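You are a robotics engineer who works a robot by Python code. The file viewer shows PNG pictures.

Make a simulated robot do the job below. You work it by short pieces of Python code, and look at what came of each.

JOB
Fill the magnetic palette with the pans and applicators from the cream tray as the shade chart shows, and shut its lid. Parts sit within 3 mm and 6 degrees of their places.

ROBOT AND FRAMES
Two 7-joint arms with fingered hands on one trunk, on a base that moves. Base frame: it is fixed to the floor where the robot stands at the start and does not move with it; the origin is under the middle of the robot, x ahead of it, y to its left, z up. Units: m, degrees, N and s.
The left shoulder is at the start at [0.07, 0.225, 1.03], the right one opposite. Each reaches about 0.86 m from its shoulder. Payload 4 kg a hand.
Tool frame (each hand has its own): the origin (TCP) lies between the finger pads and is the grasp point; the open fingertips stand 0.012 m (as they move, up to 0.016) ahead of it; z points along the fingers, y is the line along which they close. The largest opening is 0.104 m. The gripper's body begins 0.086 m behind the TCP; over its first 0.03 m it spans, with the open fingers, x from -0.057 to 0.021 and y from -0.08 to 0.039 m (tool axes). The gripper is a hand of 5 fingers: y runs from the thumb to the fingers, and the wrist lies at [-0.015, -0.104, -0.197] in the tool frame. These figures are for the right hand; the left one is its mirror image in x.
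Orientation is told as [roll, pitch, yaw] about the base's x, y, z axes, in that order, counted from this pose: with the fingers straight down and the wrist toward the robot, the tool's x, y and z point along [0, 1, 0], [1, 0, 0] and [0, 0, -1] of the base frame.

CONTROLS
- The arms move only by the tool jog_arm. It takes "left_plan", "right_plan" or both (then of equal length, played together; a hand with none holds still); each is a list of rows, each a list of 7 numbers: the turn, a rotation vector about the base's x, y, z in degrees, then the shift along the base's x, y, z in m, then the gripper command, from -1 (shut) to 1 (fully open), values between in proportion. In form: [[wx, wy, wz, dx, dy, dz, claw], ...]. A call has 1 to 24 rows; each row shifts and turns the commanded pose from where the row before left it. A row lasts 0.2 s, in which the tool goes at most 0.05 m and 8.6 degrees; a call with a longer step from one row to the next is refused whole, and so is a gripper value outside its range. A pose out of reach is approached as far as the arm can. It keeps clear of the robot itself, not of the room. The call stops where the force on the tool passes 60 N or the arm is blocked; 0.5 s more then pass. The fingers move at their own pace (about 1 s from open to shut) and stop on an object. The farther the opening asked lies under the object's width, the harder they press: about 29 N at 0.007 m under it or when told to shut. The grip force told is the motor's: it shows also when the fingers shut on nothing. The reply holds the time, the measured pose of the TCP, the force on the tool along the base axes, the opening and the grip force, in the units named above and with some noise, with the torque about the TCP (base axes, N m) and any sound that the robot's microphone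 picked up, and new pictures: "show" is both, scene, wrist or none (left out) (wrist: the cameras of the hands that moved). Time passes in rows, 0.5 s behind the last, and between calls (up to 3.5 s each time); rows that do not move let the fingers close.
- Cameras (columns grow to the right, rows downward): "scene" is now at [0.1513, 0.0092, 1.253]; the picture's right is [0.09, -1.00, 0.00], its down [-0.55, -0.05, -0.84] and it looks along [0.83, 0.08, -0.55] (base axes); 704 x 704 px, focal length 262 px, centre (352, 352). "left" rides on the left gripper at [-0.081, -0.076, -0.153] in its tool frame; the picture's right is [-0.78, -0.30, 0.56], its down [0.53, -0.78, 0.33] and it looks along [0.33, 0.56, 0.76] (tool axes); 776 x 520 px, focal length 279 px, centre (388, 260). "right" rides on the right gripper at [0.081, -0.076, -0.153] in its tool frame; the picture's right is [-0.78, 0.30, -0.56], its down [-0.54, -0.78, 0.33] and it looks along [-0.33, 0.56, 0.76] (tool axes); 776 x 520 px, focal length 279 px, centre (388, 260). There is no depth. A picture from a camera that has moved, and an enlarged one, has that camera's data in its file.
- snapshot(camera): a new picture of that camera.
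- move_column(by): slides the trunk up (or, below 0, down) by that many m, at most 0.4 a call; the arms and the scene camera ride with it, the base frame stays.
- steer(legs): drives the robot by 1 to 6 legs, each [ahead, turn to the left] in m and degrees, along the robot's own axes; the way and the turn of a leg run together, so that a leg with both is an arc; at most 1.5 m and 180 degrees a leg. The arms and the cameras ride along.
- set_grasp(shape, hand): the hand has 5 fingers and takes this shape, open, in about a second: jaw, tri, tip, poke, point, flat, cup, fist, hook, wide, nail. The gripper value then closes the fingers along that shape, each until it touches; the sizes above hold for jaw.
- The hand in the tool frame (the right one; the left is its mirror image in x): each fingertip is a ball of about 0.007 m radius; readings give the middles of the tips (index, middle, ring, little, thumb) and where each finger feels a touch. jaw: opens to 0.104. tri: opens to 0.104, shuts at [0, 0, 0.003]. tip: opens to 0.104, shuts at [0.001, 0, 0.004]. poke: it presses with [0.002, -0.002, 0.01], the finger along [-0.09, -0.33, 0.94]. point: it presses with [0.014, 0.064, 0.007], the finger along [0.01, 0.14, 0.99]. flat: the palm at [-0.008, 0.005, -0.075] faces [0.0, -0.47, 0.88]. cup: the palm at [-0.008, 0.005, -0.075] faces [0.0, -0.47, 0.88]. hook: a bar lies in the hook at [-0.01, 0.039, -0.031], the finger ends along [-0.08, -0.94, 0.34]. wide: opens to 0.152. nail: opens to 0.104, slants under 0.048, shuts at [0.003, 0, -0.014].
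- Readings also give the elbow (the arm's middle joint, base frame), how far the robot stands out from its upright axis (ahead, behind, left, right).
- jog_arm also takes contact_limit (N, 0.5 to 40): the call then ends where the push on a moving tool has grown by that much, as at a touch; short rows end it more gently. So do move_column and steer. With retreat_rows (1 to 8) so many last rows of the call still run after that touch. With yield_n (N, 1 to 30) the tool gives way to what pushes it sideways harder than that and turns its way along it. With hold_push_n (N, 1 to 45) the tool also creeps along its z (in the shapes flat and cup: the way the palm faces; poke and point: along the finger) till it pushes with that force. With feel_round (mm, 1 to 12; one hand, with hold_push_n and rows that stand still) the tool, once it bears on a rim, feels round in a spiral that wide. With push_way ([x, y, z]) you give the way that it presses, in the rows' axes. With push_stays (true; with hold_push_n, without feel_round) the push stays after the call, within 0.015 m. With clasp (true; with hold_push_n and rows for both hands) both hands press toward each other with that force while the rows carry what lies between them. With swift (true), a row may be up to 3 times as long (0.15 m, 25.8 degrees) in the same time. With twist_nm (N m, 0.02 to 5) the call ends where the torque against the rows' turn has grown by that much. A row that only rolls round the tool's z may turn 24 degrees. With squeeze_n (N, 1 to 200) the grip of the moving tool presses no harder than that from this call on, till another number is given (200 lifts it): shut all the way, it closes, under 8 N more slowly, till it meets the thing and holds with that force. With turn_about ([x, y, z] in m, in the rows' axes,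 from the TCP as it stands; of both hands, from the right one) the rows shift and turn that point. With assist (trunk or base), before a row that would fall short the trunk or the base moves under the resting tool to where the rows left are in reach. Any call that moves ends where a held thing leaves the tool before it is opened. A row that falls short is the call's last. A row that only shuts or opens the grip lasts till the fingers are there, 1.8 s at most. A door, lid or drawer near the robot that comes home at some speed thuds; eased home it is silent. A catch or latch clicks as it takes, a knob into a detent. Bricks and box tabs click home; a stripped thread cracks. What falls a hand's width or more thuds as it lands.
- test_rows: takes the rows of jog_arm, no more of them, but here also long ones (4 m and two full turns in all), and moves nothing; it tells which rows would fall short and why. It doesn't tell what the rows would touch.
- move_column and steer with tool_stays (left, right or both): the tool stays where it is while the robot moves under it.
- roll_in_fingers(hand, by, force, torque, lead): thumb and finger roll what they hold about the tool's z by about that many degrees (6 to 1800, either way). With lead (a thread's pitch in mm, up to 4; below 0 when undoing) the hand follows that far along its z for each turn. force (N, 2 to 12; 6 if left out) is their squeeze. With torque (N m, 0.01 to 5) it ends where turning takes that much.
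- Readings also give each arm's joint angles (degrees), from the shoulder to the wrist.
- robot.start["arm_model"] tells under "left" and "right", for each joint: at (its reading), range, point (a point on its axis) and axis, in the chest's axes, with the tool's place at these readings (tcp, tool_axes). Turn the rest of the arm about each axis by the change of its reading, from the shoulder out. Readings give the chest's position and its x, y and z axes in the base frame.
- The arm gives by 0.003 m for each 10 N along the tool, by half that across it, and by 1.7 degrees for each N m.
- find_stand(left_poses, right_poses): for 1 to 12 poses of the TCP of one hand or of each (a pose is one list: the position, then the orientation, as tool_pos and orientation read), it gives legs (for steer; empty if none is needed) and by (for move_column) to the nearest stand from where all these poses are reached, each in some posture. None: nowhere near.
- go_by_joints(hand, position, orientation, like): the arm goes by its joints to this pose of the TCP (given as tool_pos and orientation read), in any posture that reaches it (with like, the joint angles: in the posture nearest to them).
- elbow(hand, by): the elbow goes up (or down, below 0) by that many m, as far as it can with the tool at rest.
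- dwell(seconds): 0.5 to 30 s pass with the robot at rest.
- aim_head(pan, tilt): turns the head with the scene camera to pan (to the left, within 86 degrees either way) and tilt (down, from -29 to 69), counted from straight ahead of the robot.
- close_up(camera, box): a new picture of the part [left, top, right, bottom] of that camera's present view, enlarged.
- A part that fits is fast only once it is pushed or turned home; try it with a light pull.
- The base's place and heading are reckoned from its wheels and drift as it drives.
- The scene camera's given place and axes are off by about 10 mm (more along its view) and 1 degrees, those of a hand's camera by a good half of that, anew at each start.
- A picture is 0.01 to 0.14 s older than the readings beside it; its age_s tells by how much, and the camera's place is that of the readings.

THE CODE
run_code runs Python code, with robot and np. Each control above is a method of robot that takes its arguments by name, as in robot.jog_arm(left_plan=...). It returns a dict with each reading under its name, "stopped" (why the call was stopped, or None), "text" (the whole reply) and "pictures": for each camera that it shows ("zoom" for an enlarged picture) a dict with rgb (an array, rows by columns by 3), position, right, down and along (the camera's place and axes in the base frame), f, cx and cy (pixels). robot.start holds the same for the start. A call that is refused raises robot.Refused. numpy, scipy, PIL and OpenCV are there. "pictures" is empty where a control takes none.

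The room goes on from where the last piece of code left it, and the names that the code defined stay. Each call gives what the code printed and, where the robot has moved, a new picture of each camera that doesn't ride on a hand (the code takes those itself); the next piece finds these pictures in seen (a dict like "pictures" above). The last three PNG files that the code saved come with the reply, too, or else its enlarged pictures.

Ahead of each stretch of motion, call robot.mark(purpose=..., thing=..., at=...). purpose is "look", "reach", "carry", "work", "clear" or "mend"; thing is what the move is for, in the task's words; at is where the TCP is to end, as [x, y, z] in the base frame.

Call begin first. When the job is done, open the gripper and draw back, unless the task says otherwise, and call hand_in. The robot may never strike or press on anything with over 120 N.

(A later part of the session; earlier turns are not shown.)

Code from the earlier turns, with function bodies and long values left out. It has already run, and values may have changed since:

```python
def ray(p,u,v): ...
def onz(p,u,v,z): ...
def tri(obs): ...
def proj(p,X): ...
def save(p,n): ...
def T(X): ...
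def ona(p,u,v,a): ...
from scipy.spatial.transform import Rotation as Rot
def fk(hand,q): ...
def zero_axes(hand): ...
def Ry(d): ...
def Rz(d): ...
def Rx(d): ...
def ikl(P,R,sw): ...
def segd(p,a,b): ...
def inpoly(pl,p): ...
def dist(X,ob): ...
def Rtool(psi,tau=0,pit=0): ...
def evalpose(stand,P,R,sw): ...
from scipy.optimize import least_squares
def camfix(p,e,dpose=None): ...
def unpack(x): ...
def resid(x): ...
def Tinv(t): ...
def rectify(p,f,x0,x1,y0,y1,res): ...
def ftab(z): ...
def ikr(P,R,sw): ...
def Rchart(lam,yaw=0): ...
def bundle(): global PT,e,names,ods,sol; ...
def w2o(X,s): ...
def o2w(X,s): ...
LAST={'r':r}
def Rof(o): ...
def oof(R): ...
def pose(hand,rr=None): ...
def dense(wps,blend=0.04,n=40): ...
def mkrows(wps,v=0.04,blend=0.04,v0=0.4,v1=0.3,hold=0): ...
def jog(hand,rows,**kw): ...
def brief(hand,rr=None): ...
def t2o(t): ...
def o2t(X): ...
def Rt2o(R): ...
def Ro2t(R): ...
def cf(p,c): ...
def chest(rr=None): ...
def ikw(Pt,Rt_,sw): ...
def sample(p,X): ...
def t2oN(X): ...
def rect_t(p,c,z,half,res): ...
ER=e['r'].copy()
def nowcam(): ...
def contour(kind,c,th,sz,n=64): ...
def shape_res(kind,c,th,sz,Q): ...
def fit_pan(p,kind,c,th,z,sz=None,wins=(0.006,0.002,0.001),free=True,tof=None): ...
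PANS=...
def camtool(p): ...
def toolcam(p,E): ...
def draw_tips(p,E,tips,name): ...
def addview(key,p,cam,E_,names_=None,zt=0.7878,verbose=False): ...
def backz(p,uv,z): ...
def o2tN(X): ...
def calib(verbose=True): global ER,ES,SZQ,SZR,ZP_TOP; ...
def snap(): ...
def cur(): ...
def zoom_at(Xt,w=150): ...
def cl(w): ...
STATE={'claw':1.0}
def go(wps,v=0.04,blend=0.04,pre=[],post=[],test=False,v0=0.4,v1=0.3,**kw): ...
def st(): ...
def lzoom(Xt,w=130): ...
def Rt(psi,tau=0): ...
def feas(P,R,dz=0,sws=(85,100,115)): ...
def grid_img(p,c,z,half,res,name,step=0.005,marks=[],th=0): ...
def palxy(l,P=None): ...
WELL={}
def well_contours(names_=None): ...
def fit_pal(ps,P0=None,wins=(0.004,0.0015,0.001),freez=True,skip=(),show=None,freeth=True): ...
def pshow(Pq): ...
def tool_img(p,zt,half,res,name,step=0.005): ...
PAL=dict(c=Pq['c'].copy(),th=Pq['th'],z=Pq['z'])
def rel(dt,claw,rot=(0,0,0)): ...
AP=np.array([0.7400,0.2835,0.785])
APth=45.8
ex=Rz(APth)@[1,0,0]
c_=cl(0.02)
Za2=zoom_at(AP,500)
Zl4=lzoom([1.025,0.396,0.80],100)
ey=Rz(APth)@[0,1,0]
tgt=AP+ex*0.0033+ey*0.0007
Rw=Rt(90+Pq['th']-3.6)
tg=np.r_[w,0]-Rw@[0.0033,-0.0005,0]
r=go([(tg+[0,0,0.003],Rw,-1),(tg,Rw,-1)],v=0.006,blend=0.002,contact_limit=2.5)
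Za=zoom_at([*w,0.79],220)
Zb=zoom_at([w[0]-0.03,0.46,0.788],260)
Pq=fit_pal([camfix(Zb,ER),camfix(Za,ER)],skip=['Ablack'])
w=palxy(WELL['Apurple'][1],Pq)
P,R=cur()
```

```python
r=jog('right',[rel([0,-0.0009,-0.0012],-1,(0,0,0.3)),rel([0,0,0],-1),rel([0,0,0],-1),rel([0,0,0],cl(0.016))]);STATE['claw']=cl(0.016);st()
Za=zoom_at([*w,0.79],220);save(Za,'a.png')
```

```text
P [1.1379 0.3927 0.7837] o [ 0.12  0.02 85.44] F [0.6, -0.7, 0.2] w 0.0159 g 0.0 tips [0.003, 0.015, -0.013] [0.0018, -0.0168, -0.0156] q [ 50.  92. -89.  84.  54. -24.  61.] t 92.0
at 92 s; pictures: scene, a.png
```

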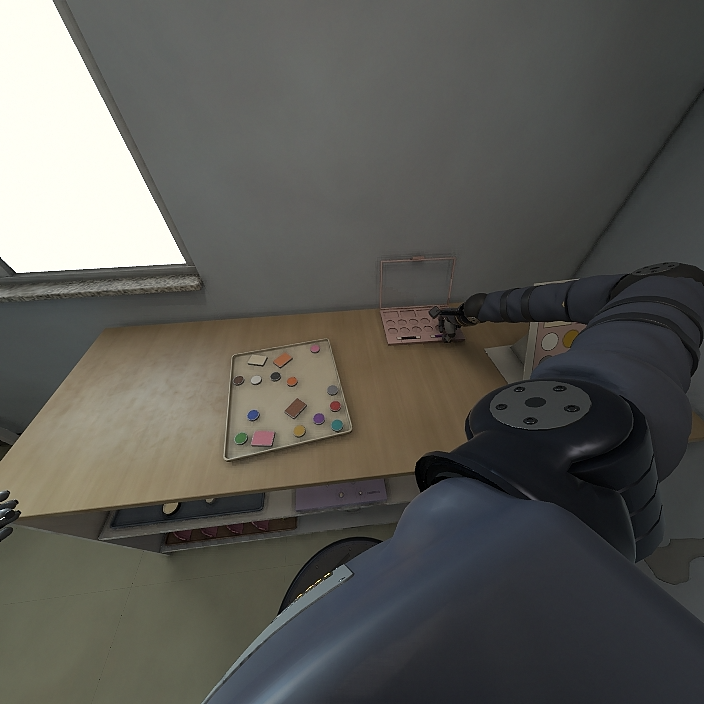

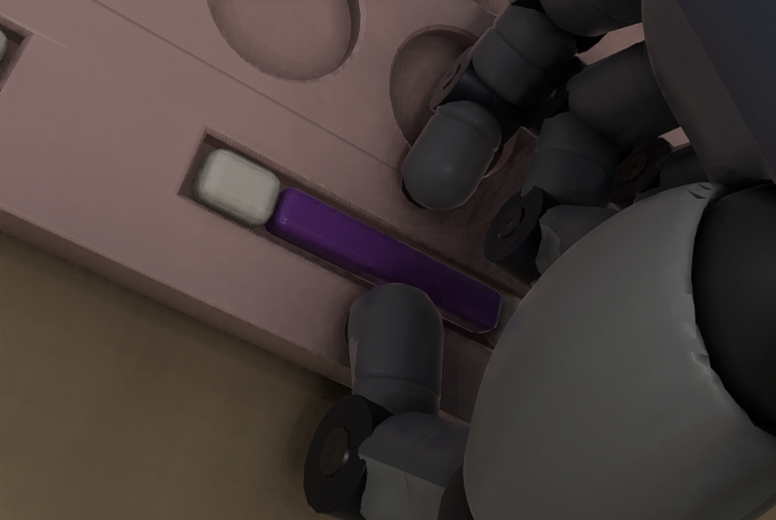

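```python
def px2t(x,y): return np.array([0.45+0.0004*x-0.002,0.435-0.0004*y-0.0017])
RIM=[(px2t(58,150),px2t(174,945)),(px2t(65,139),px2t(790,37)),(px2t(795,45),px2t(908,858)),(px2t(180,951),px2t(908,849))]
PANS['pink']['c']=np.array([0.7222,0.3785,0.7887])
def clear_tips(n,psi,gone,half=0.020):
    d=PANS[n];u=np.array([np.cos(np.radians(psi)),np.sin(np.radians(psi))]);pts=np.array([d['c'][:2]+s*u*(half+0.007) for s in (1,-1)])
    m=min(segd(pts,a,b).min()-0.004 for a,b in RIM)
    for k,o in PANS.items():
        if k==n or k in gone: continue
        m=min(m,shape_res(o['kind'],o['c'][:2],o['th'],[0.015] if o['kind']=='round' else [0.025,0.018],pts).min())
    return m-0.008
SEQ=['orange','black','white','brown','pink','blue','green','purple','gray','red','yellow','teal'];gone=[]
for n in SEQ:
    out=[]
    for psi in range(45,151,15):
        fz=feas([*PANS[n]['c'][:2],0.793],Rt(psi),sws=(85,))
        out.append('%d:%.0f/%s'%(psi,clear_tips(n,psi,gone)*1000,fz[1][0][1] if fz[1][0] else None))
    print(n,fz[0],out);gone.append(n)
d=PANS['orange'];robot.mark(purpose='reach',thing='orange round pan',at=t2o([*d['c'][:2],0.793]).tolist())
P,R=cur();c_=cl(0.04)
r=go([(P+[0,0,0.06],R,c_),(np.r_[d['c'][:2],0.85],Rt(60),c_)],v=0.045,v0=0.25,v1=0.3);st()
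r=robot.set_grasp(shape='tip',hand='right');LAST['r']=r;STATE['claw']=1;st()
Zs=robot.close_up(camera='scene',box=[365,270,475,380])['pictures']['zoom'];save(Zs,'a.png')
```

```text
orange 0.443 ['45:28/15', '60:35/20', '75:29/26', '90:24/34', '105:18/41', '120:11/40', '135:6/41', '150:3/44']
black 0.483 ['45:6/18', '60:-1/23', '75:-3/29', '90:2/37', '105:7/46', '120:14/47', '135:20/49', '150:13/50']
white 0.506 ['45:15/19', '60:19/24', '75:18/30', '90:19/37', '105:21/45', '120:18/46', '135:11/47', '150:5/48']
brown 0.539 ['45:-12/14', '60:-7/23', '75:-1/29', '90:5/34', '105:6/39', '120:-1/44', '135:-7/47', '150:-12/48']
pink 0.523 ['45:6/25', '60:1/32', '75:-3/40', '90:-5/49', '105:-5/55', '120:-3/57', '135:0/58', '150:5/60']
blue 0.427 ['45:17/11', '60:14/14', '75:11/19', '90:8/25', '105:10/33', '120:13/40', '135:18/39', '150:24/40']
green 0.408 ['45:0/9', '60:5/12', '75:10/15', '90:8/21', '105:8/28', '120:3/37', '135:-2/36', '150:-5/36']
purple 0.319 ['45:4/5', '60:8/9', '75:14/13', '90:13/17', '105:13/14', '120:8/13', '135:2/14', '150:-0/16']
gray 0.372 ['45:-9/12', '60:-4/16', '75:2/23', '90:1/23', '105:2/22', '120:2/22', '135:-4/24', '150:-9/28']
red 0.33 ['45:-7/9', '60:-2/12', '75:4/17', '90:4/15', '105:6/14', '120:5/14', '135:-1/16', '150:-6/19']
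yellow 0.322 ['45:3/1', '60:-2/9', '75:-5/12', '90:-7/17', '105:-7/18', '120:-6/16', '135:-2/16', '150:3/17']
teal 0.289 ['45:-5/1', '60:-10/8', '75:-11/11', '90:-9/9', '105:-9/7', '120:-11/7', '135:-10/8', '150:-5/10']
P [0.6597 0.2571 0.8501] o [-0.13 -0.03 60.  ] F [0.2, -0.6, -0.2] w 0.04 g 0.1 tips [0.0014, 0.0274, -0.0139] [0.001, -0.0281, -0.0154] q [  64.   31.  -78.   96.   37. -111.  120.] t 95.6
P [0.6591 0.2566 0.8491] o [-0.06 -0.01 59.97] F [-0.2, -0.8, -0.8] w 0.0964 g 0.1 tips [0.0006, 0.0565, 0.0028] [0.0011, -0.0579, 0.0022] q [  64.   31.  -79.   96.   37. -111.  120.] t 96.5
at 97 s; pictures: scene, a.png
```

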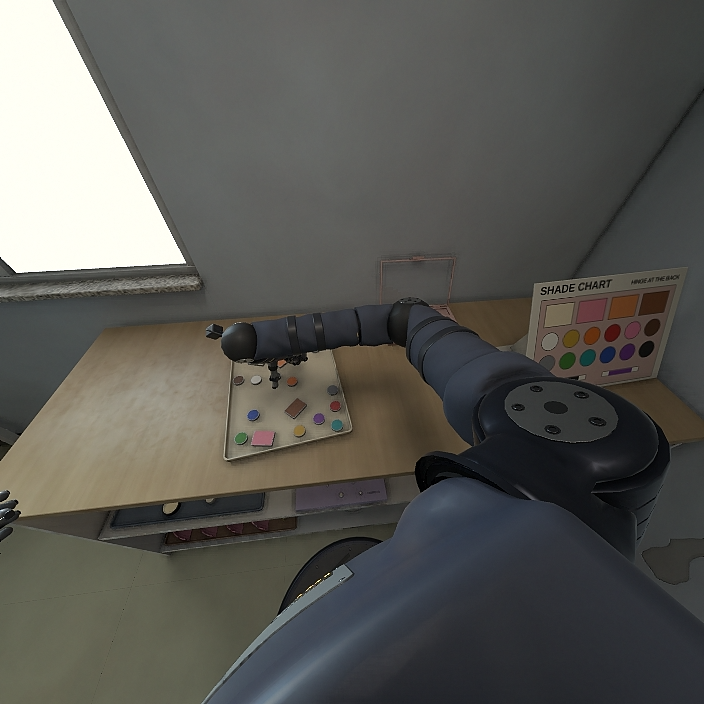

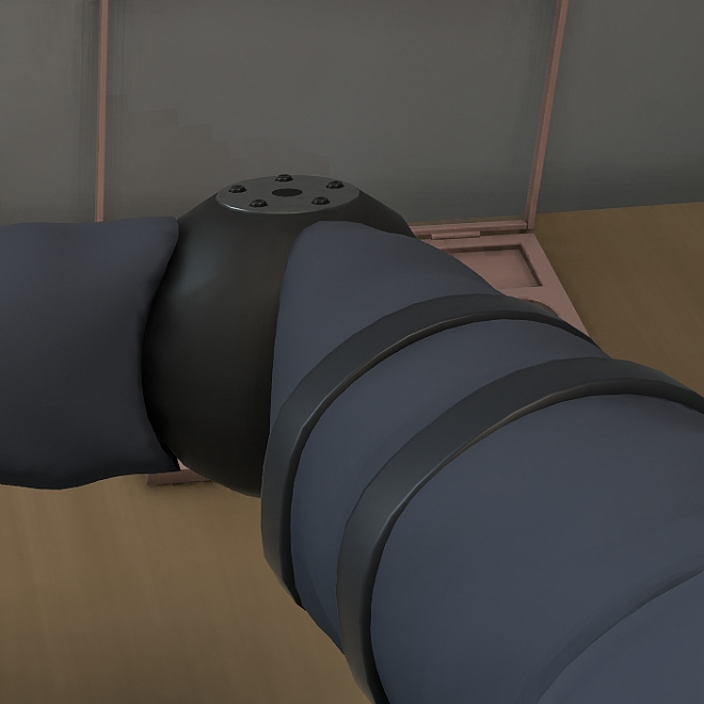

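```python
FILL={'round':np.array([0.01375]),'rect':np.array([0.0237,0.0169])}
def measure_pan(n,w=170,show=None):
    d=PANS[n];snap();Z=zoom_at(d['c'],w);pc=camfix(Z,ER)
    f=fit_pan(pc,d['kind'],d['c'],d['th'],ZP_TOP,sz=FILL[d['kind']])
    cam=o2t(pc['position']);k=FILL[d['kind']][0]/f['sz'][0];f['c3']=cam+(f['c']-cam)*k
    print(n,'c',f['c'],'c3',f['c3'],'th %.1f'%f['th'],f['sz']*2,f['n'],'%.2f'%f['rms'])
    if show: grid_img(pc,f['c'],ZP_TOP,(0.04,0.03),0.0001,show,step=0,marks=[f['Q']])
    return f
f=measure_pan('orange',show='a.png');c_=cl(0.038)
tg=np.r_[f['c3'][:2],f['c3'][2]-0.007+0.011+0.003]-Rt(60)@[0.001,0,0]
r=go([(tg+[0,0,0.02],Rt(60),c_),(tg,Rt(60),c_)],v=0.014,v0=0.5,v1=0.3,blend=0.005);st()
f=measure_pan('orange');P,R=cur();print('in tool',R.T@(f['c3']-P))
save(zoom_at(f['c3'],220),'b.png')
```

```text
orange c [0.6597 0.2585 0.7887] c3 [0.6594 0.2584 0.7892] th -0.0 [0.0276] 64 0.03
P [0.6593 0.2595 0.7983] o [-0.07 -0.02 59.95] F [-1.2, -0.6, 0.0] w 0.0373 g 0.0 tips [-0.0003, 0.0232, 0.003] [-0.0001, -0.0246, 0.0012] q [  61.   30.  -82.   92.   34. -105.  121.] t 101.3
orange c [0.6608 0.2597 0.7887] c3 [0.6601 0.2596 0.7899] th -0.0 [0.0277] 64 0.03
in tool [-0.0006  0.0004  0.0084]
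at 101 s; pictures: scene, a.png, b.png
```

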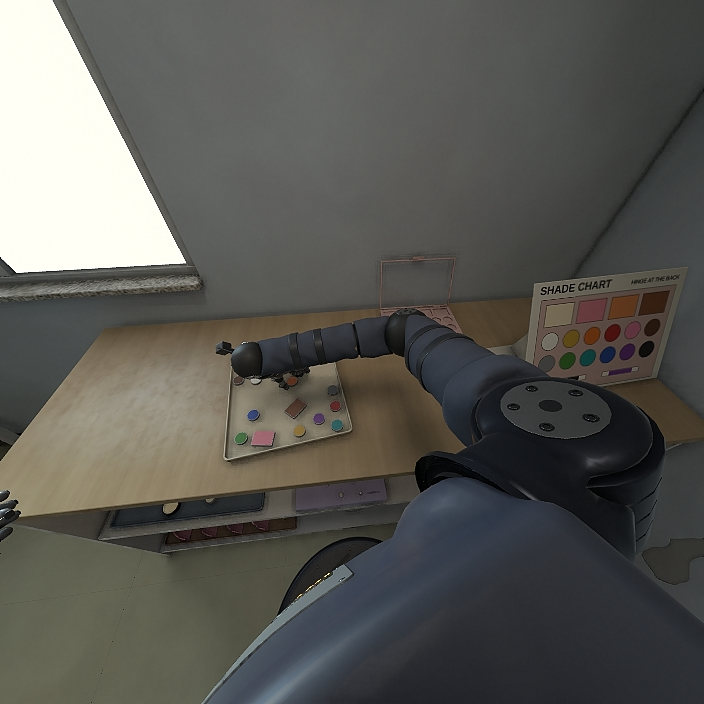

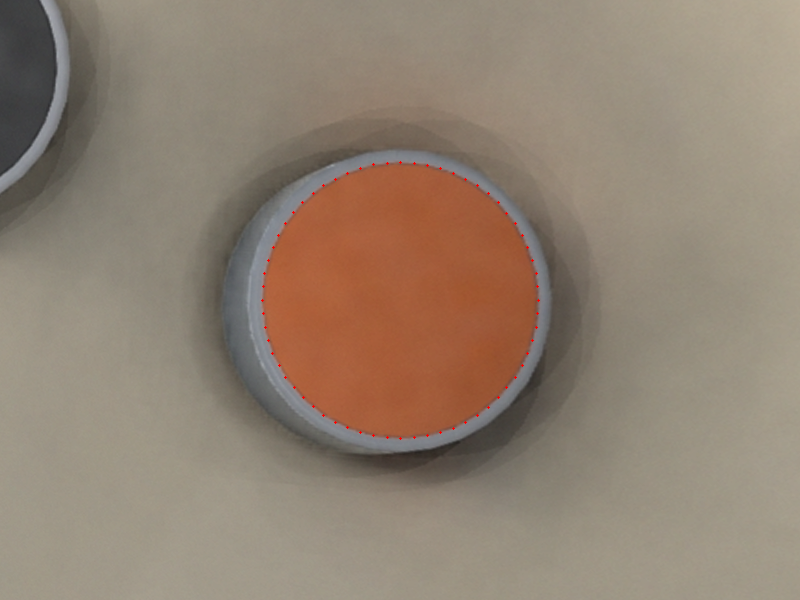

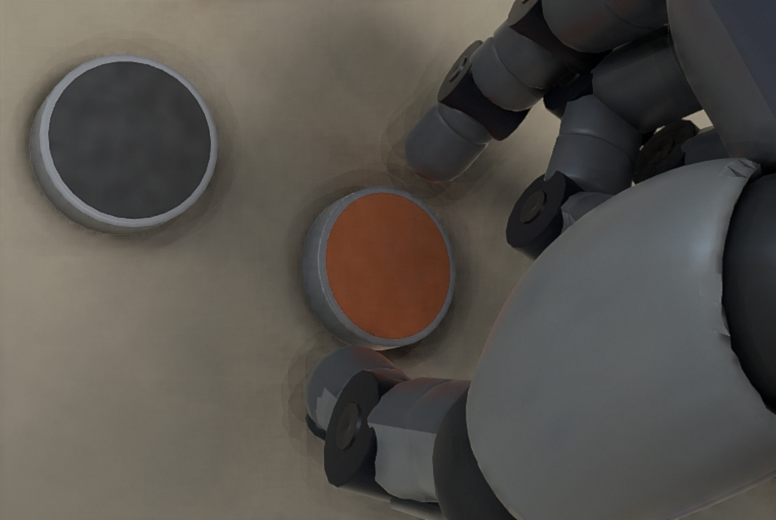

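```python
r=jog('right',[rel([0,0,-0.004],c_)]+[rel([0,0,0],c_)]*3,hold_push_n=3);st()
f=measure_pan('orange');P,R=cur();print('in tool',R.T@(f['c3']-P))
r=jog('right',[rel([0,0,0],-1)]*3,hold_push_n=3,squeeze_n=6);STATE['claw']=-1;st()
def in_hand(kind,c0=(0,0),z0=0.003,th=0,show=None,verbose=True):
    q0=toolcam(LAST['p'],ER);u,v=proj(q0,[c0[0],c0[1],z0]);w=170 if kind=='rect' else 130;h=w*520/776;l=int(u-w/2);t=int(v-h/2)
    Z=robot.close_up(camera='right',box=[l,t,l+w,int(round(t+h))])['pictures']['zoom'];q=toolcam(Z,ER)
    f=fit_pan(q,kind,c0,th,z0,sz=FILL[kind],tof=lambda X:np.asarray(X,float),wins=(0.005,0.002,0.001,0.001))
    if f is None: save(Z,show or 'a.png');return None
    uv=f['Quv'];D=np.array(q['along'])+np.outer((uv[:,0]-q['cx'])/q['f'],q['right'])+np.outer((uv[:,1]-q['cy'])/q['f'],q['down']);o=q['position']
    def ff(x):
        Rr=Rot.from_rotvec([x[3],x[4],0]).as_matrix();n=Rr[:,2];X=o+D*(((x[:3]-o)@n)/(D@n))[:,None];L=(X-x[:3])@Rr
        return np.r_[shape_res(kind,np.zeros(2),x[5],FILL[kind],L[:,:2])*1000,x[3]*0.5,x[4]*0.5,(x[5]-f['th'])*1e-3]
    so=least_squares(ff,[*f['c'],0,0,f['th']],loss='soft_l1',f_scale=0.1,x_scale=[1e-3]*3+[0.02,0.02,1]);x=so.x
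    out=dict(c=x[:3],tilt=np.degrees(x[3:5]),th=x[5],R=Rot.from_rotvec([x[3],x[4],0]).as_matrix(),n=f['n'],rms=np.sqrt(np.mean(so.fun[:-3]**2)))
    if verbose: print('in hand',x[:3]*1000,'tilt',out['tilt'].round(1),'th %.1f'%x[5],f['n'],'%.3f'%out['rms'])
    if show: save(Z,show)
    return out
ih=in_hand('round',show='a.png')
```

```text
P [0.6585 0.2602 0.7947] o [ 0.1  -0.13 60.08] F [-0.5, -0.5, 4.7] w 0.0352 g 0.1 tips [0.0, 0.0254, 0.0043] [-0.0001, -0.0269, 0.0034] q [  60.   30.  -82.   91.   33. -105.  121.] t 102.4
    right_touch: [[0.0031, 0.0291, 0.0129], -, -, -, [0.0039, -0.0307, 0.0122]]
orange c [0.6589 0.2596 0.7887] c3 [0.6588 0.2596 0.7889] th -0.0 [0.0275] 64 0.03
in tool [-0.0006 -0.0004  0.0059]
P [0.6584 0.2606 0.7947] o [ 0.05 -0.23 60.08] F [0.6, 1.1, 2.9] w 0.0241 g 5.9 tips [-0.0007, 0.0183, 0.0043] [-0.0007, -0.022, 0.0033] q [  60.   30.  -82.   91.   33. -105.  121.] t 103.5
    right_touch: [[0.0014, 0.0154, 0.0068], -, -, -, [-0.0003, -0.015, 0.0043]]
in hand [-1.309  -0.1119  5.9465] tilt [-0.9 -0.3] th 0.0 52 0.032
at 104 s; pictures: scene, a.png
```

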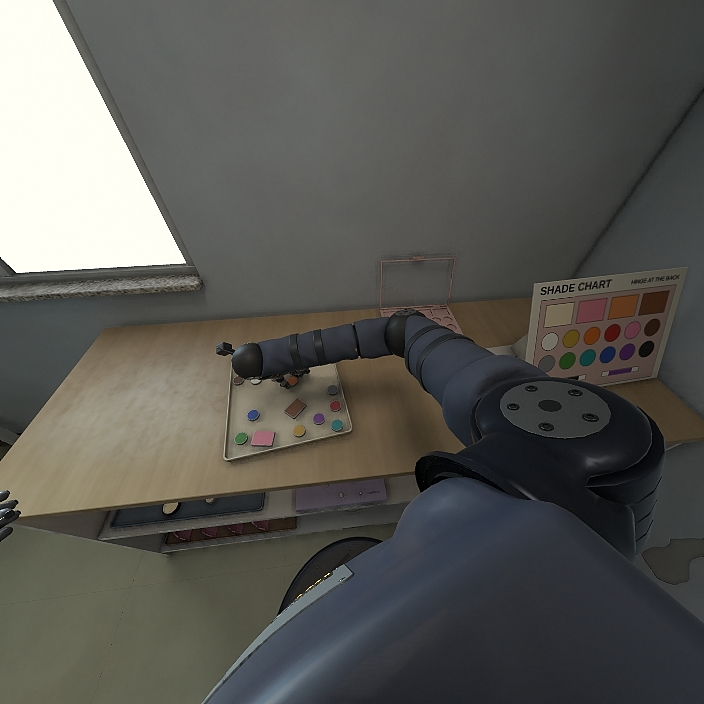

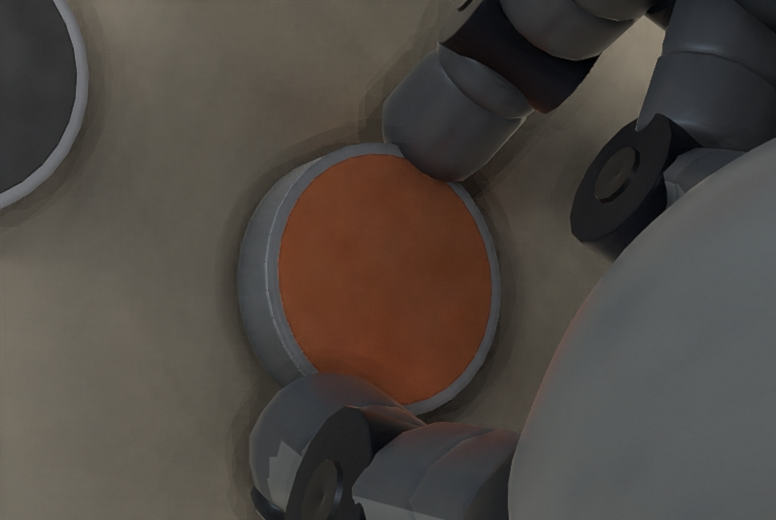

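```python
w=palxy(WELL['orange'][1]);robot.mark(purpose='carry',thing='orange round pan',at=t2o([*w,0.802]).tolist())
r=jog('right',[rel([0,0,0.007],-1),rel([0,0,0.008],-1)]);st()
ih=in_hand('round',z0=0.006,show='a.png')
```

```text
P [0.6591 0.2592 0.8098] o [ 0.03 -0.11 60.05] F [0.2, 0.0, 0.0] w 0.0231 g 6.3 tips [-0.0007, 0.0183, 0.0043] [-0.0007, -0.022, 0.0033] q [  61.   30.  -81.   93.   34. -106.  121.] t 104.4
    right_touch: [[0.0003, 0.0134, 0.004], -, -, -, [-0.0002, -0.0161, 0.0056]]
in hand [-1.2187  0.1403  6.3259] tilt [-1.5 -0.2] th 0.0 52 0.053
at 104 s; pictures: scene, a.png
```

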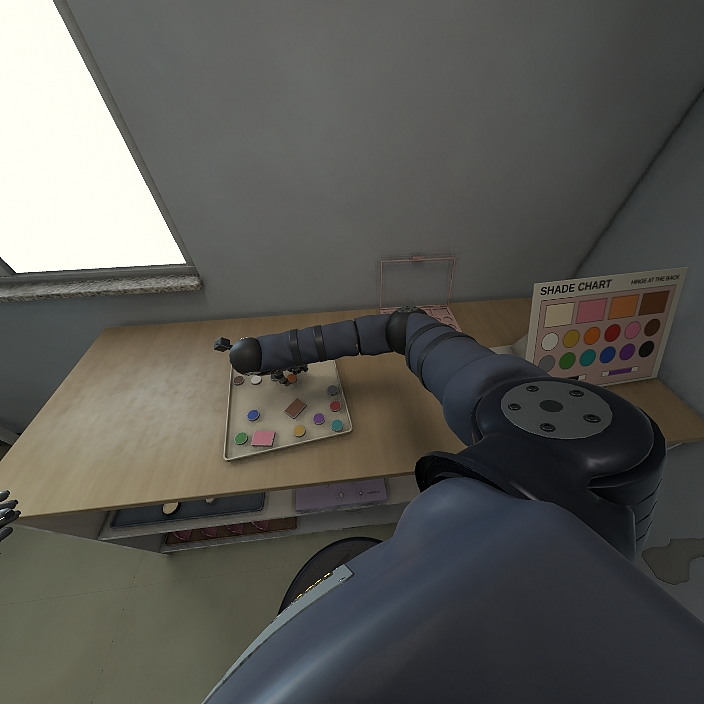

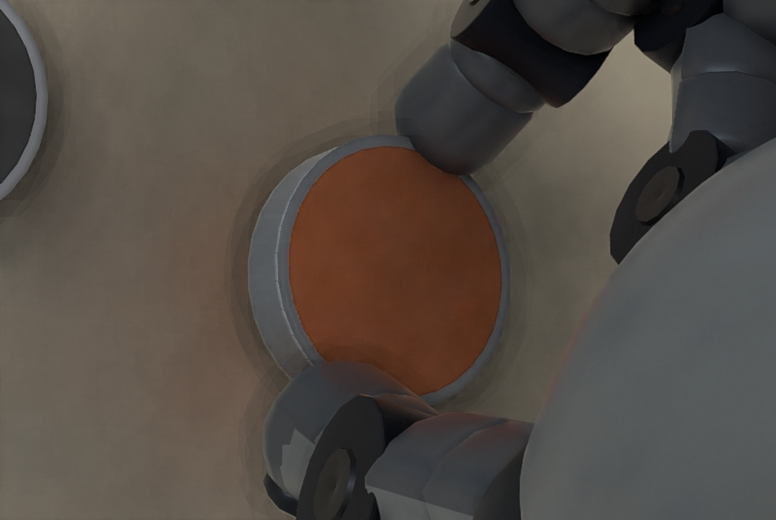

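```python
PAL=dict(c=np.array([1.0818,0.4497]),th=-1.1,z=0.7888);FILLED=['Ablack','Apurple']
def pal_here(n,wd=300):
    w=palxy(WELL[n][1]);Za=zoom_at([*w,0.789],200);ps=[camfix(Za,ER)]
    u,v=proj(camfix(LAST['p'],ER),t2o([*w,0.789]))
    for box in ([150,60,450,261],[150,240,450,441],[330,30,630,231]):
        ps.append(camfix(robot.close_up(camera='right',box=box)['pictures']['zoom'],ER))
    Pq=fit_pal(ps,skip=FILLED);pshow(Pq);return Pq,Za
def offset(n,Pq,ih):
    P,R=cur();w=palxy(WELL[n][1],Pq);bot=P+R@(ih['c']+ih['R']@[0,0,0.007])
    off=bot-np.r_[w,Pq['z']+0.0007];nrm=R@ih['R']@[0,0,-1]
    print('offset mm',(off*1000).round(2),'pan tilt',np.degrees(nrm[:2]).round(1));return off
def carry_to(n,Rw,ih,h=0.007,claw=-1):
    w=palxy(WELL[n][1]);tg=np.r_[w,PAL['z']+0.0007+h]-Rw@(ih['c']+ih['R']@[0,0,0.007]);P,R=cur()
    zc=max(P[2]+0.015,0.838)
    r=go([(np.r_[P[:2],zc],R,claw),(np.r_[tg[:2],zc+0.003],Rw,claw),(tg,Rw,claw)],v=0.045,v0=0.2,v1=0.2,post=[rel([0,0,0],claw)]);st();return r
r=carry_to('orange',Rt(50),ih)
ih=in_hand('round',z0=0.006);Pq,Za=pal_here('orange');off=offset('orange',Pq,ih);save(Za,'a.png');save(LAST['p'],'b.png')
```

```text
STOPPED stopped in row 14 (right hand): the held thing left the tool; the commanded pose is now the measured one
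P [1.0319 0.4571 0.8414] o [ 0.11  0.27 50.63] F [0.6, 0.1, -0.3] w 0.0071 g 0.0 tips [0.0011, 0.0095, 0.004] [-0.0002, -0.0133, 0.0034] q [ 58.  72. -73.  79.  45. -71.  90.] t 107.6
in hand [-10.5719  14.3033  30.2869] tilt [ 0.9 -3.2] th -0.0 7 0.137
PAL c [1.0826 0.4496] th -1.13 z 0.7893 grow 0.01 n 542/596 rms 0.13
offset mm [-13.71  -8.87  14.  ] pan tilt [-1.6  2.9]
at 108 s; pictures: scene, a.png, b.png
```

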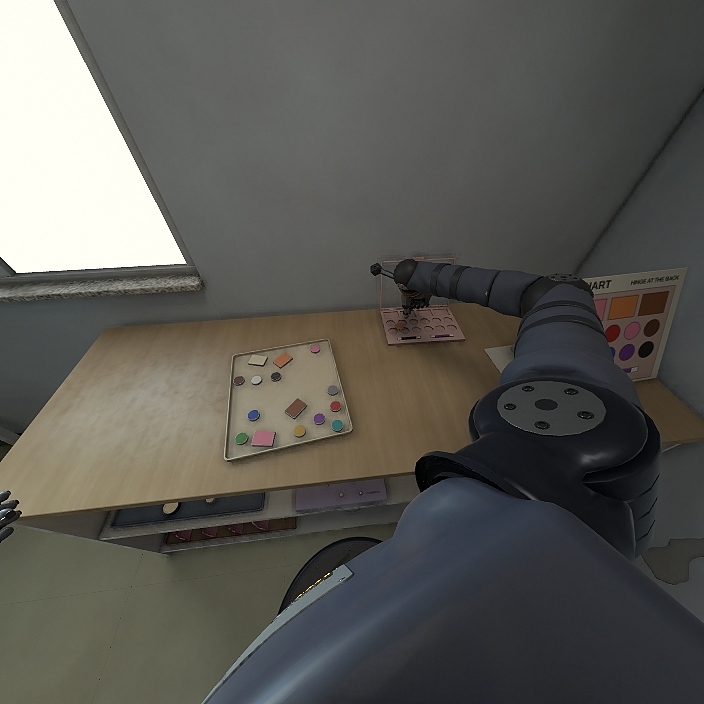

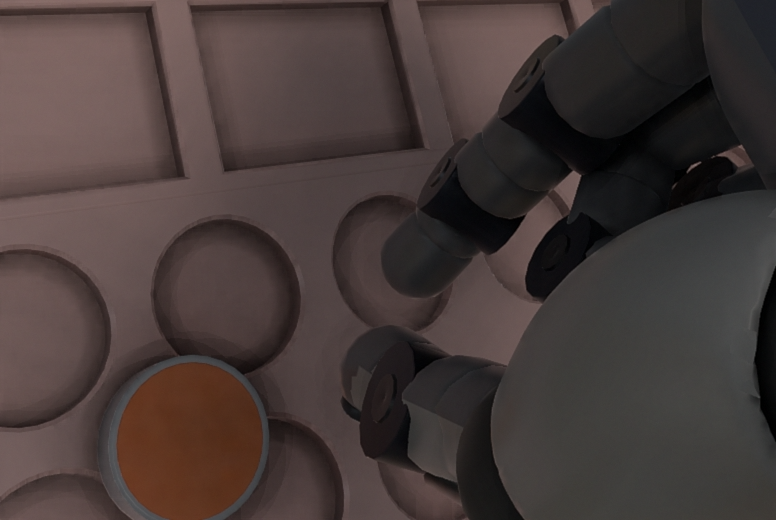

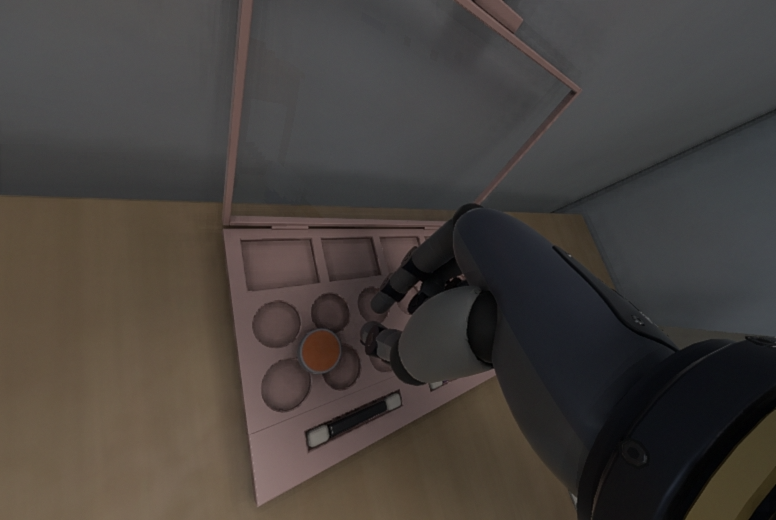

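```python
robot.mark(purpose='mend',thing='orange round pan lying on the palette',at=t2o([1.005,0.452,0.783]).tolist())
r=robot.set_grasp(shape='nail',hand='right');LAST['r']=r;STATE['claw']=1;st()
def measure_at(kind,c,th,z,w=170,show=None):
    snap();Z=zoom_at([c[0],c[1],z],w);pc=camfix(Z,ER)
    f=fit_pan(pc,kind,c,th,z,sz=FILL[kind])
    if f is None: save(Z,'a.png');print('no fit');return None
    cam=o2t(pc['position']);k=FILL[kind][0]/f['sz'][0];f['c3']=cam+(f['c']-cam)*k
    print('c',f['c'],'c3',f['c3'],'th %.1f'%f['th'],f['sz']*2,f['n'],'%.2f'%f['rms'])
    if show: grid_img(pc,f['c'],z,(0.04,0.03),0.0001,show,step=0,marks=[f['Q']])
    return f
c0=o2t(onz(camfix(LAST['p'],ER),321,351,0.797));print(c0)
f=measure_at('round',c0,0,0.797,show='a.png');Pq,Za=pal_here('orange')
print('local',(f['c3'][:2]-Pq['c'])@Rz(Pq['th'])[:2,:2])
# rim height from the left camera and the first right-camera picture
pl=robot.snapshot(camera='left')['pictures']['left'];Zl5=lzoom([0.74,0.12,0.785],130);save(Zl5,'b.png')
```

```text
P [1.0314 0.457  0.8413] o [ 0.11  0.3  50.65] F [0.4, -0.7, 0.0] w 0.0914 g 0.1 tips [-0.0003, 0.0549, 0.003] [-0.0006, -0.0572, 0.0018] q [ 58.  72. -73.  79.  45. -71.  90.] t 108.6
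[1.0055 0.4456 0.797 ]
c [1.0062 0.4459 0.797 ] c3 [1.006  0.4459 0.7975] th 0.0 [0.0276] 64 0.02
PAL c [1.0821 0.4493] th -1.14 z 0.7900 grow -0.00 n 653/718 rms 0.13
local [-0.076  -0.0049]
at 111 s; pictures: scene, a.png, b.png
```

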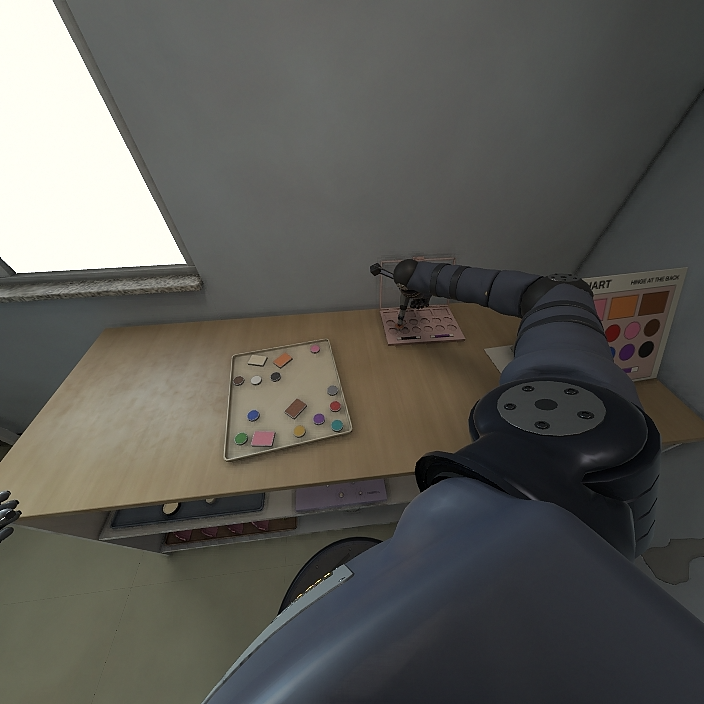

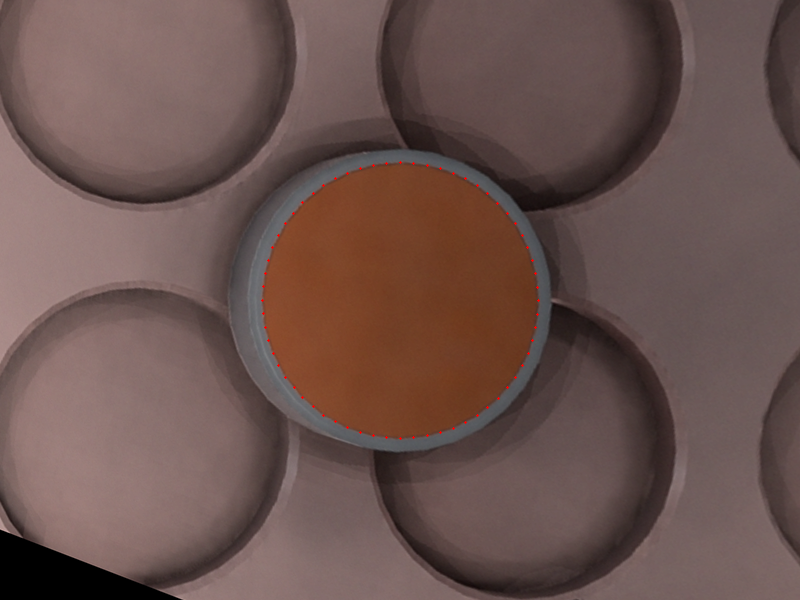

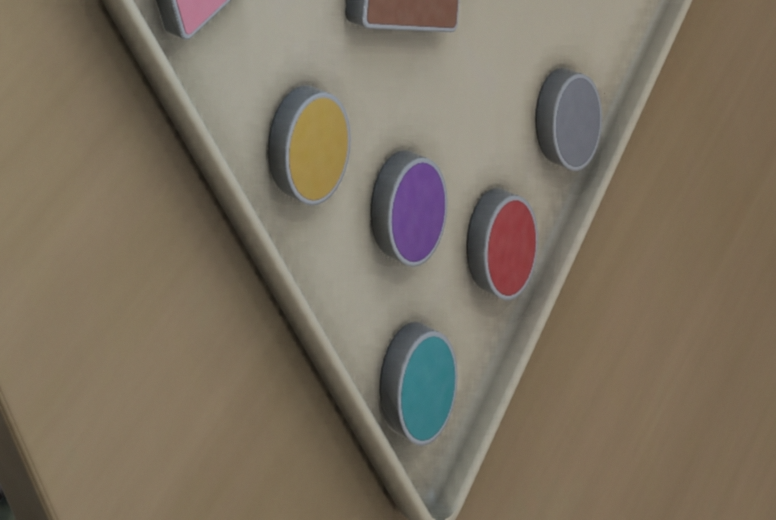

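```python
c_=cl(0.038);Rw=Rt(46);tg=np.r_[f['c3'][:2],f['c3'][2]-0.007-0.0066+0.002]-Rw@[0.0018,0,0]
r=go([(tg+[0,0,0.025],Rw,c_),(tg,Rw,c_)],v=0.014,v0=0.5,v1=0.3,blend=0.01);st()
ih=in_hand('round',c0=(0.002,0),z0=-0.0116,show='a.png')
```

```text
P [1.0082 0.4445 0.7834] o [-0.08  0.12 46.19] F [0.1, -0.1, -0.2] w 0.0366 g 0.0 tips [0.0009, 0.025, -0.0138] [0.0008, -0.0257, -0.0155] q [ 53.  66. -74.  76.  41. -72.  99.] t 114.7
in hand [  2.6109  -0.0635 -12.8824] tilt [-0. -0.] th 0.0 59 0.012
at 115 s; pictures: scene, a.png
```

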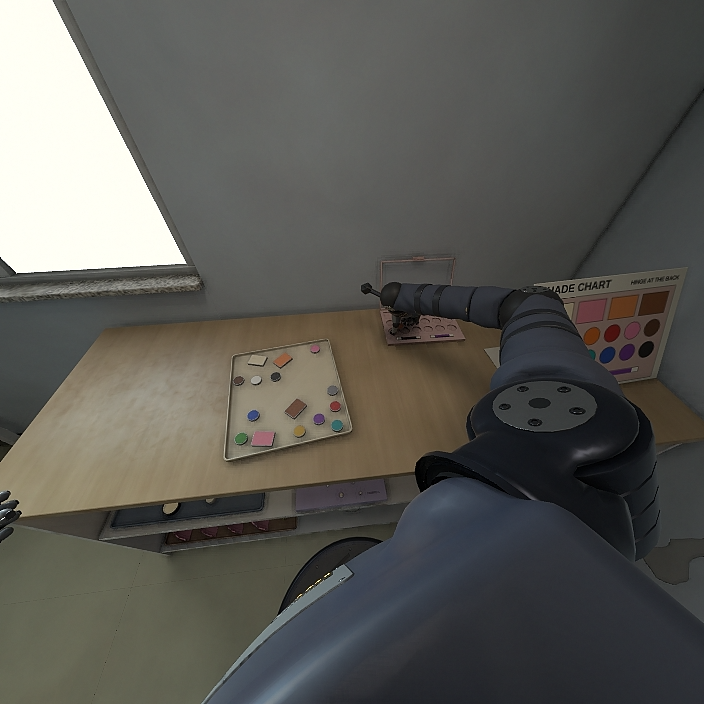

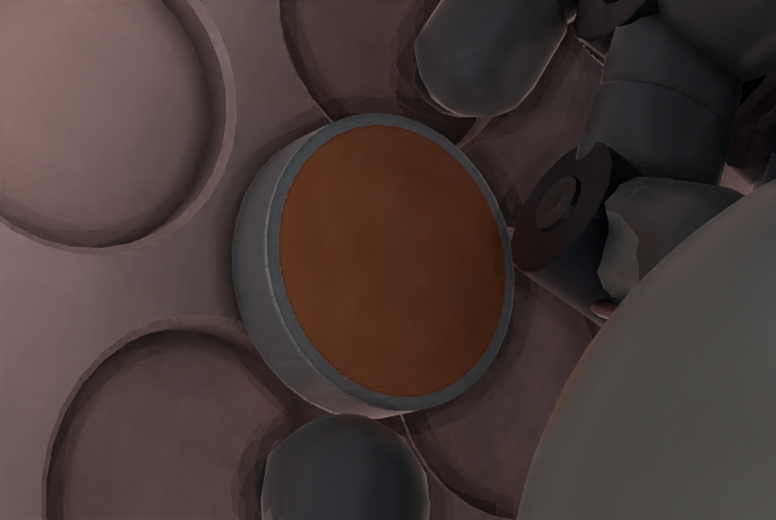

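```python
r=jog('right',[rel([-0.0004,0.0004,-0.0011],c_),rel([0,0,0],c_),rel([0,0,0],-1),rel([0,0,0],-1)],squeeze_n=4);STATE['claw']=-1;st()
ih=in_hand('round',c0=(0.002,0),z0=-0.0136)
w=palxy(WELL['orange'][1]);robot.mark(purpose='carry',thing='orange round pan',at=t2o([*w,0.783]).tolist())
P,R=cur();Pq,Za=pal_here('orange');w=palxy(WELL['orange'][1],Pq)
tg=np.r_[w,Pq['z']+0.0007+0.004]-Rw@(ih['c']+[0,0,0.007])
r=go([(P+[0,0,0.014],R,-1),(tg+[0,0,0.009],Rw,-1),(tg,Rw,-1)],v=0.016,blend=0.008,post=[rel([0,0,0],-1)]);st()
ih=in_hand('round',c0=(0.002,0),z0=-0.0136,show='a.png');Pq,Za=pal_here('orange');off=offset('orange',Pq,ih)
```

```text
P [1.0067 0.4444 0.7833] o [-0.06  0.21 46.21] F [-0.4, 0.0, 0.2] w 0.026 g 3.4 tips [0.0034, 0.0189, -0.0144] [0.0012, -0.0222, -0.0154] q [ 53.  66. -74.  76.  41. -72.  99.] t 116.6
    right_touch: [[0.0014, 0.0137, -0.0139], -, -, -, [0.0019, -0.0157, -0.0148]]
in hand [  1.5616   0.6293 -13.8832] tilt [-0.5 -0.6] th 0.0 52 0.046
PAL c [1.0821 0.4496] th -1.09 z 0.7882 grow -0.01 n 387/440 rms 0.13
P [1.0625 0.4704 0.7852] o [ 0.27 -0.18 45.77] F [-0.4, -0.6, -0.5] w 0.0247 g 3.4 tips [0.0034, 0.0189, -0.0144] [0.0012, -0.0222, -0.0154] q [ 54.  68. -75.  68.  44. -64.  93.] t 118.6
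    right_touch: [[0.0025, 0.0146, -0.0139], -, -, -, [0.0031, -0.0161, -0.0152]]
in hand [  1.9128   0.7382 -13.8237] tilt [ 0.1 -0. ] th 0.0 50 0.017
PAL c [1.081  0.4499] th -1.09 z 0.7884 grow -0.01 n 395/447 rms 0.10
offset mm [0.23 1.87 2.87] pan tilt [ 0.1 -0.2]
at 119 s; pictures: scene, a.png
```

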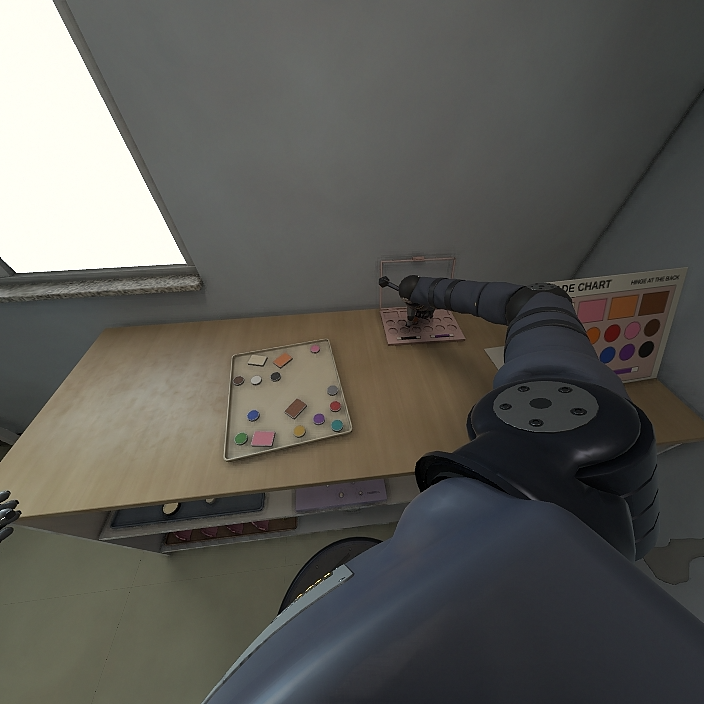

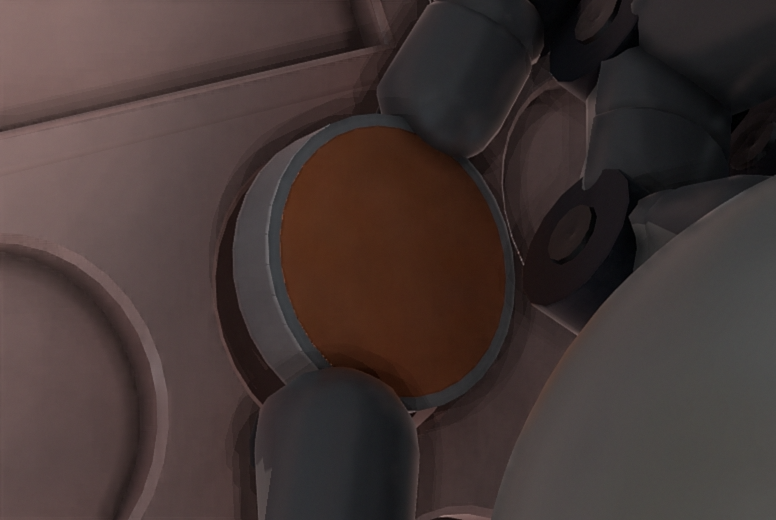

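```python
def settle(n,off,h=0.0007,kind='round',z0=-0.0136,rot=(0,0,0)):
    r=jog('right',[rel([-off[0],-off[1],(h-off[2])*0.4],-1,rot),rel([0,0,(h-off[2])*0.6],-1)],contact_limit=2.5);st()
    ih=in_hand(kind,c0=(0.002,0),z0=z0);Pq,Za=pal_here(n);save(Za,'a.png');return offset(n,Pq,ih),Pq,ih
off,Pq,ih=settle('orange',off)
if np.linalg.norm(off[:2])<0.0007:
    r=jog('right',[rel([0,0,0],cl(0.036))]);STATE['claw']=cl(0.036);st()
    w=palxy(WELL['orange'][1],Pq);f=measure_at('round',w,0,Pq['z']+0.0035,show='b.png');Pq,Za=pal_here('orange')
    print('seat',(f['c3']-np.r_[palxy(WELL['orange'][1],Pq),Pq['z']+0.0007])*1000);save(Za,'c.png')
```

```text
P [1.0637 0.4676 0.7847] o [ 0.22 -0.23 45.76] F [0.6, 0.3, -0.2] w 0.0247 g 3.7 tips [0.0034, 0.0189, -0.0144] [0.0012, -0.0222, -0.0154] q [ 54.  68. -75.  68.  44. -64.  93.] t 119.4
    right_touch: [[0.002, 0.0138, -0.0138], -, -, -, [0.0025, -0.0157, -0.0153]]
in hand [  1.8417   0.7977 -13.6873] tilt [ 0.1 -0.1] th 0.0 52 0.036
PAL c [1.0826 0.4497] th -1.07 z 0.7897 grow -0.00 n 407/470 rms 0.11
offset mm [ 0.04 -0.63  1.  ] pan tilt [-0.  -0.2]
P [1.0632 0.4677 0.7848] o [ 0.25 -0.21 45.78] F [-0.6, -0.5, 0.3] w 0.0348 g 0.0 tips [0.0031, 0.0246, -0.014] [0.0016, -0.0261, -0.015] q [ 54.  68. -75.  68.  44. -64.  93.] t 120.3
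c [1.0631 0.4698 0.7932] c3 [1.0631 0.4698 0.7931] th 0.0 [0.0275] 63 0.02
PAL c [1.0821 0.4495] th -1.08 z 0.7898 grow -0.00 n 393/457 rms 0.12
seat [ 0.6274 -0.0495  2.6106]
at 120 s; pictures: scene, a.png, b.png, c.png
```

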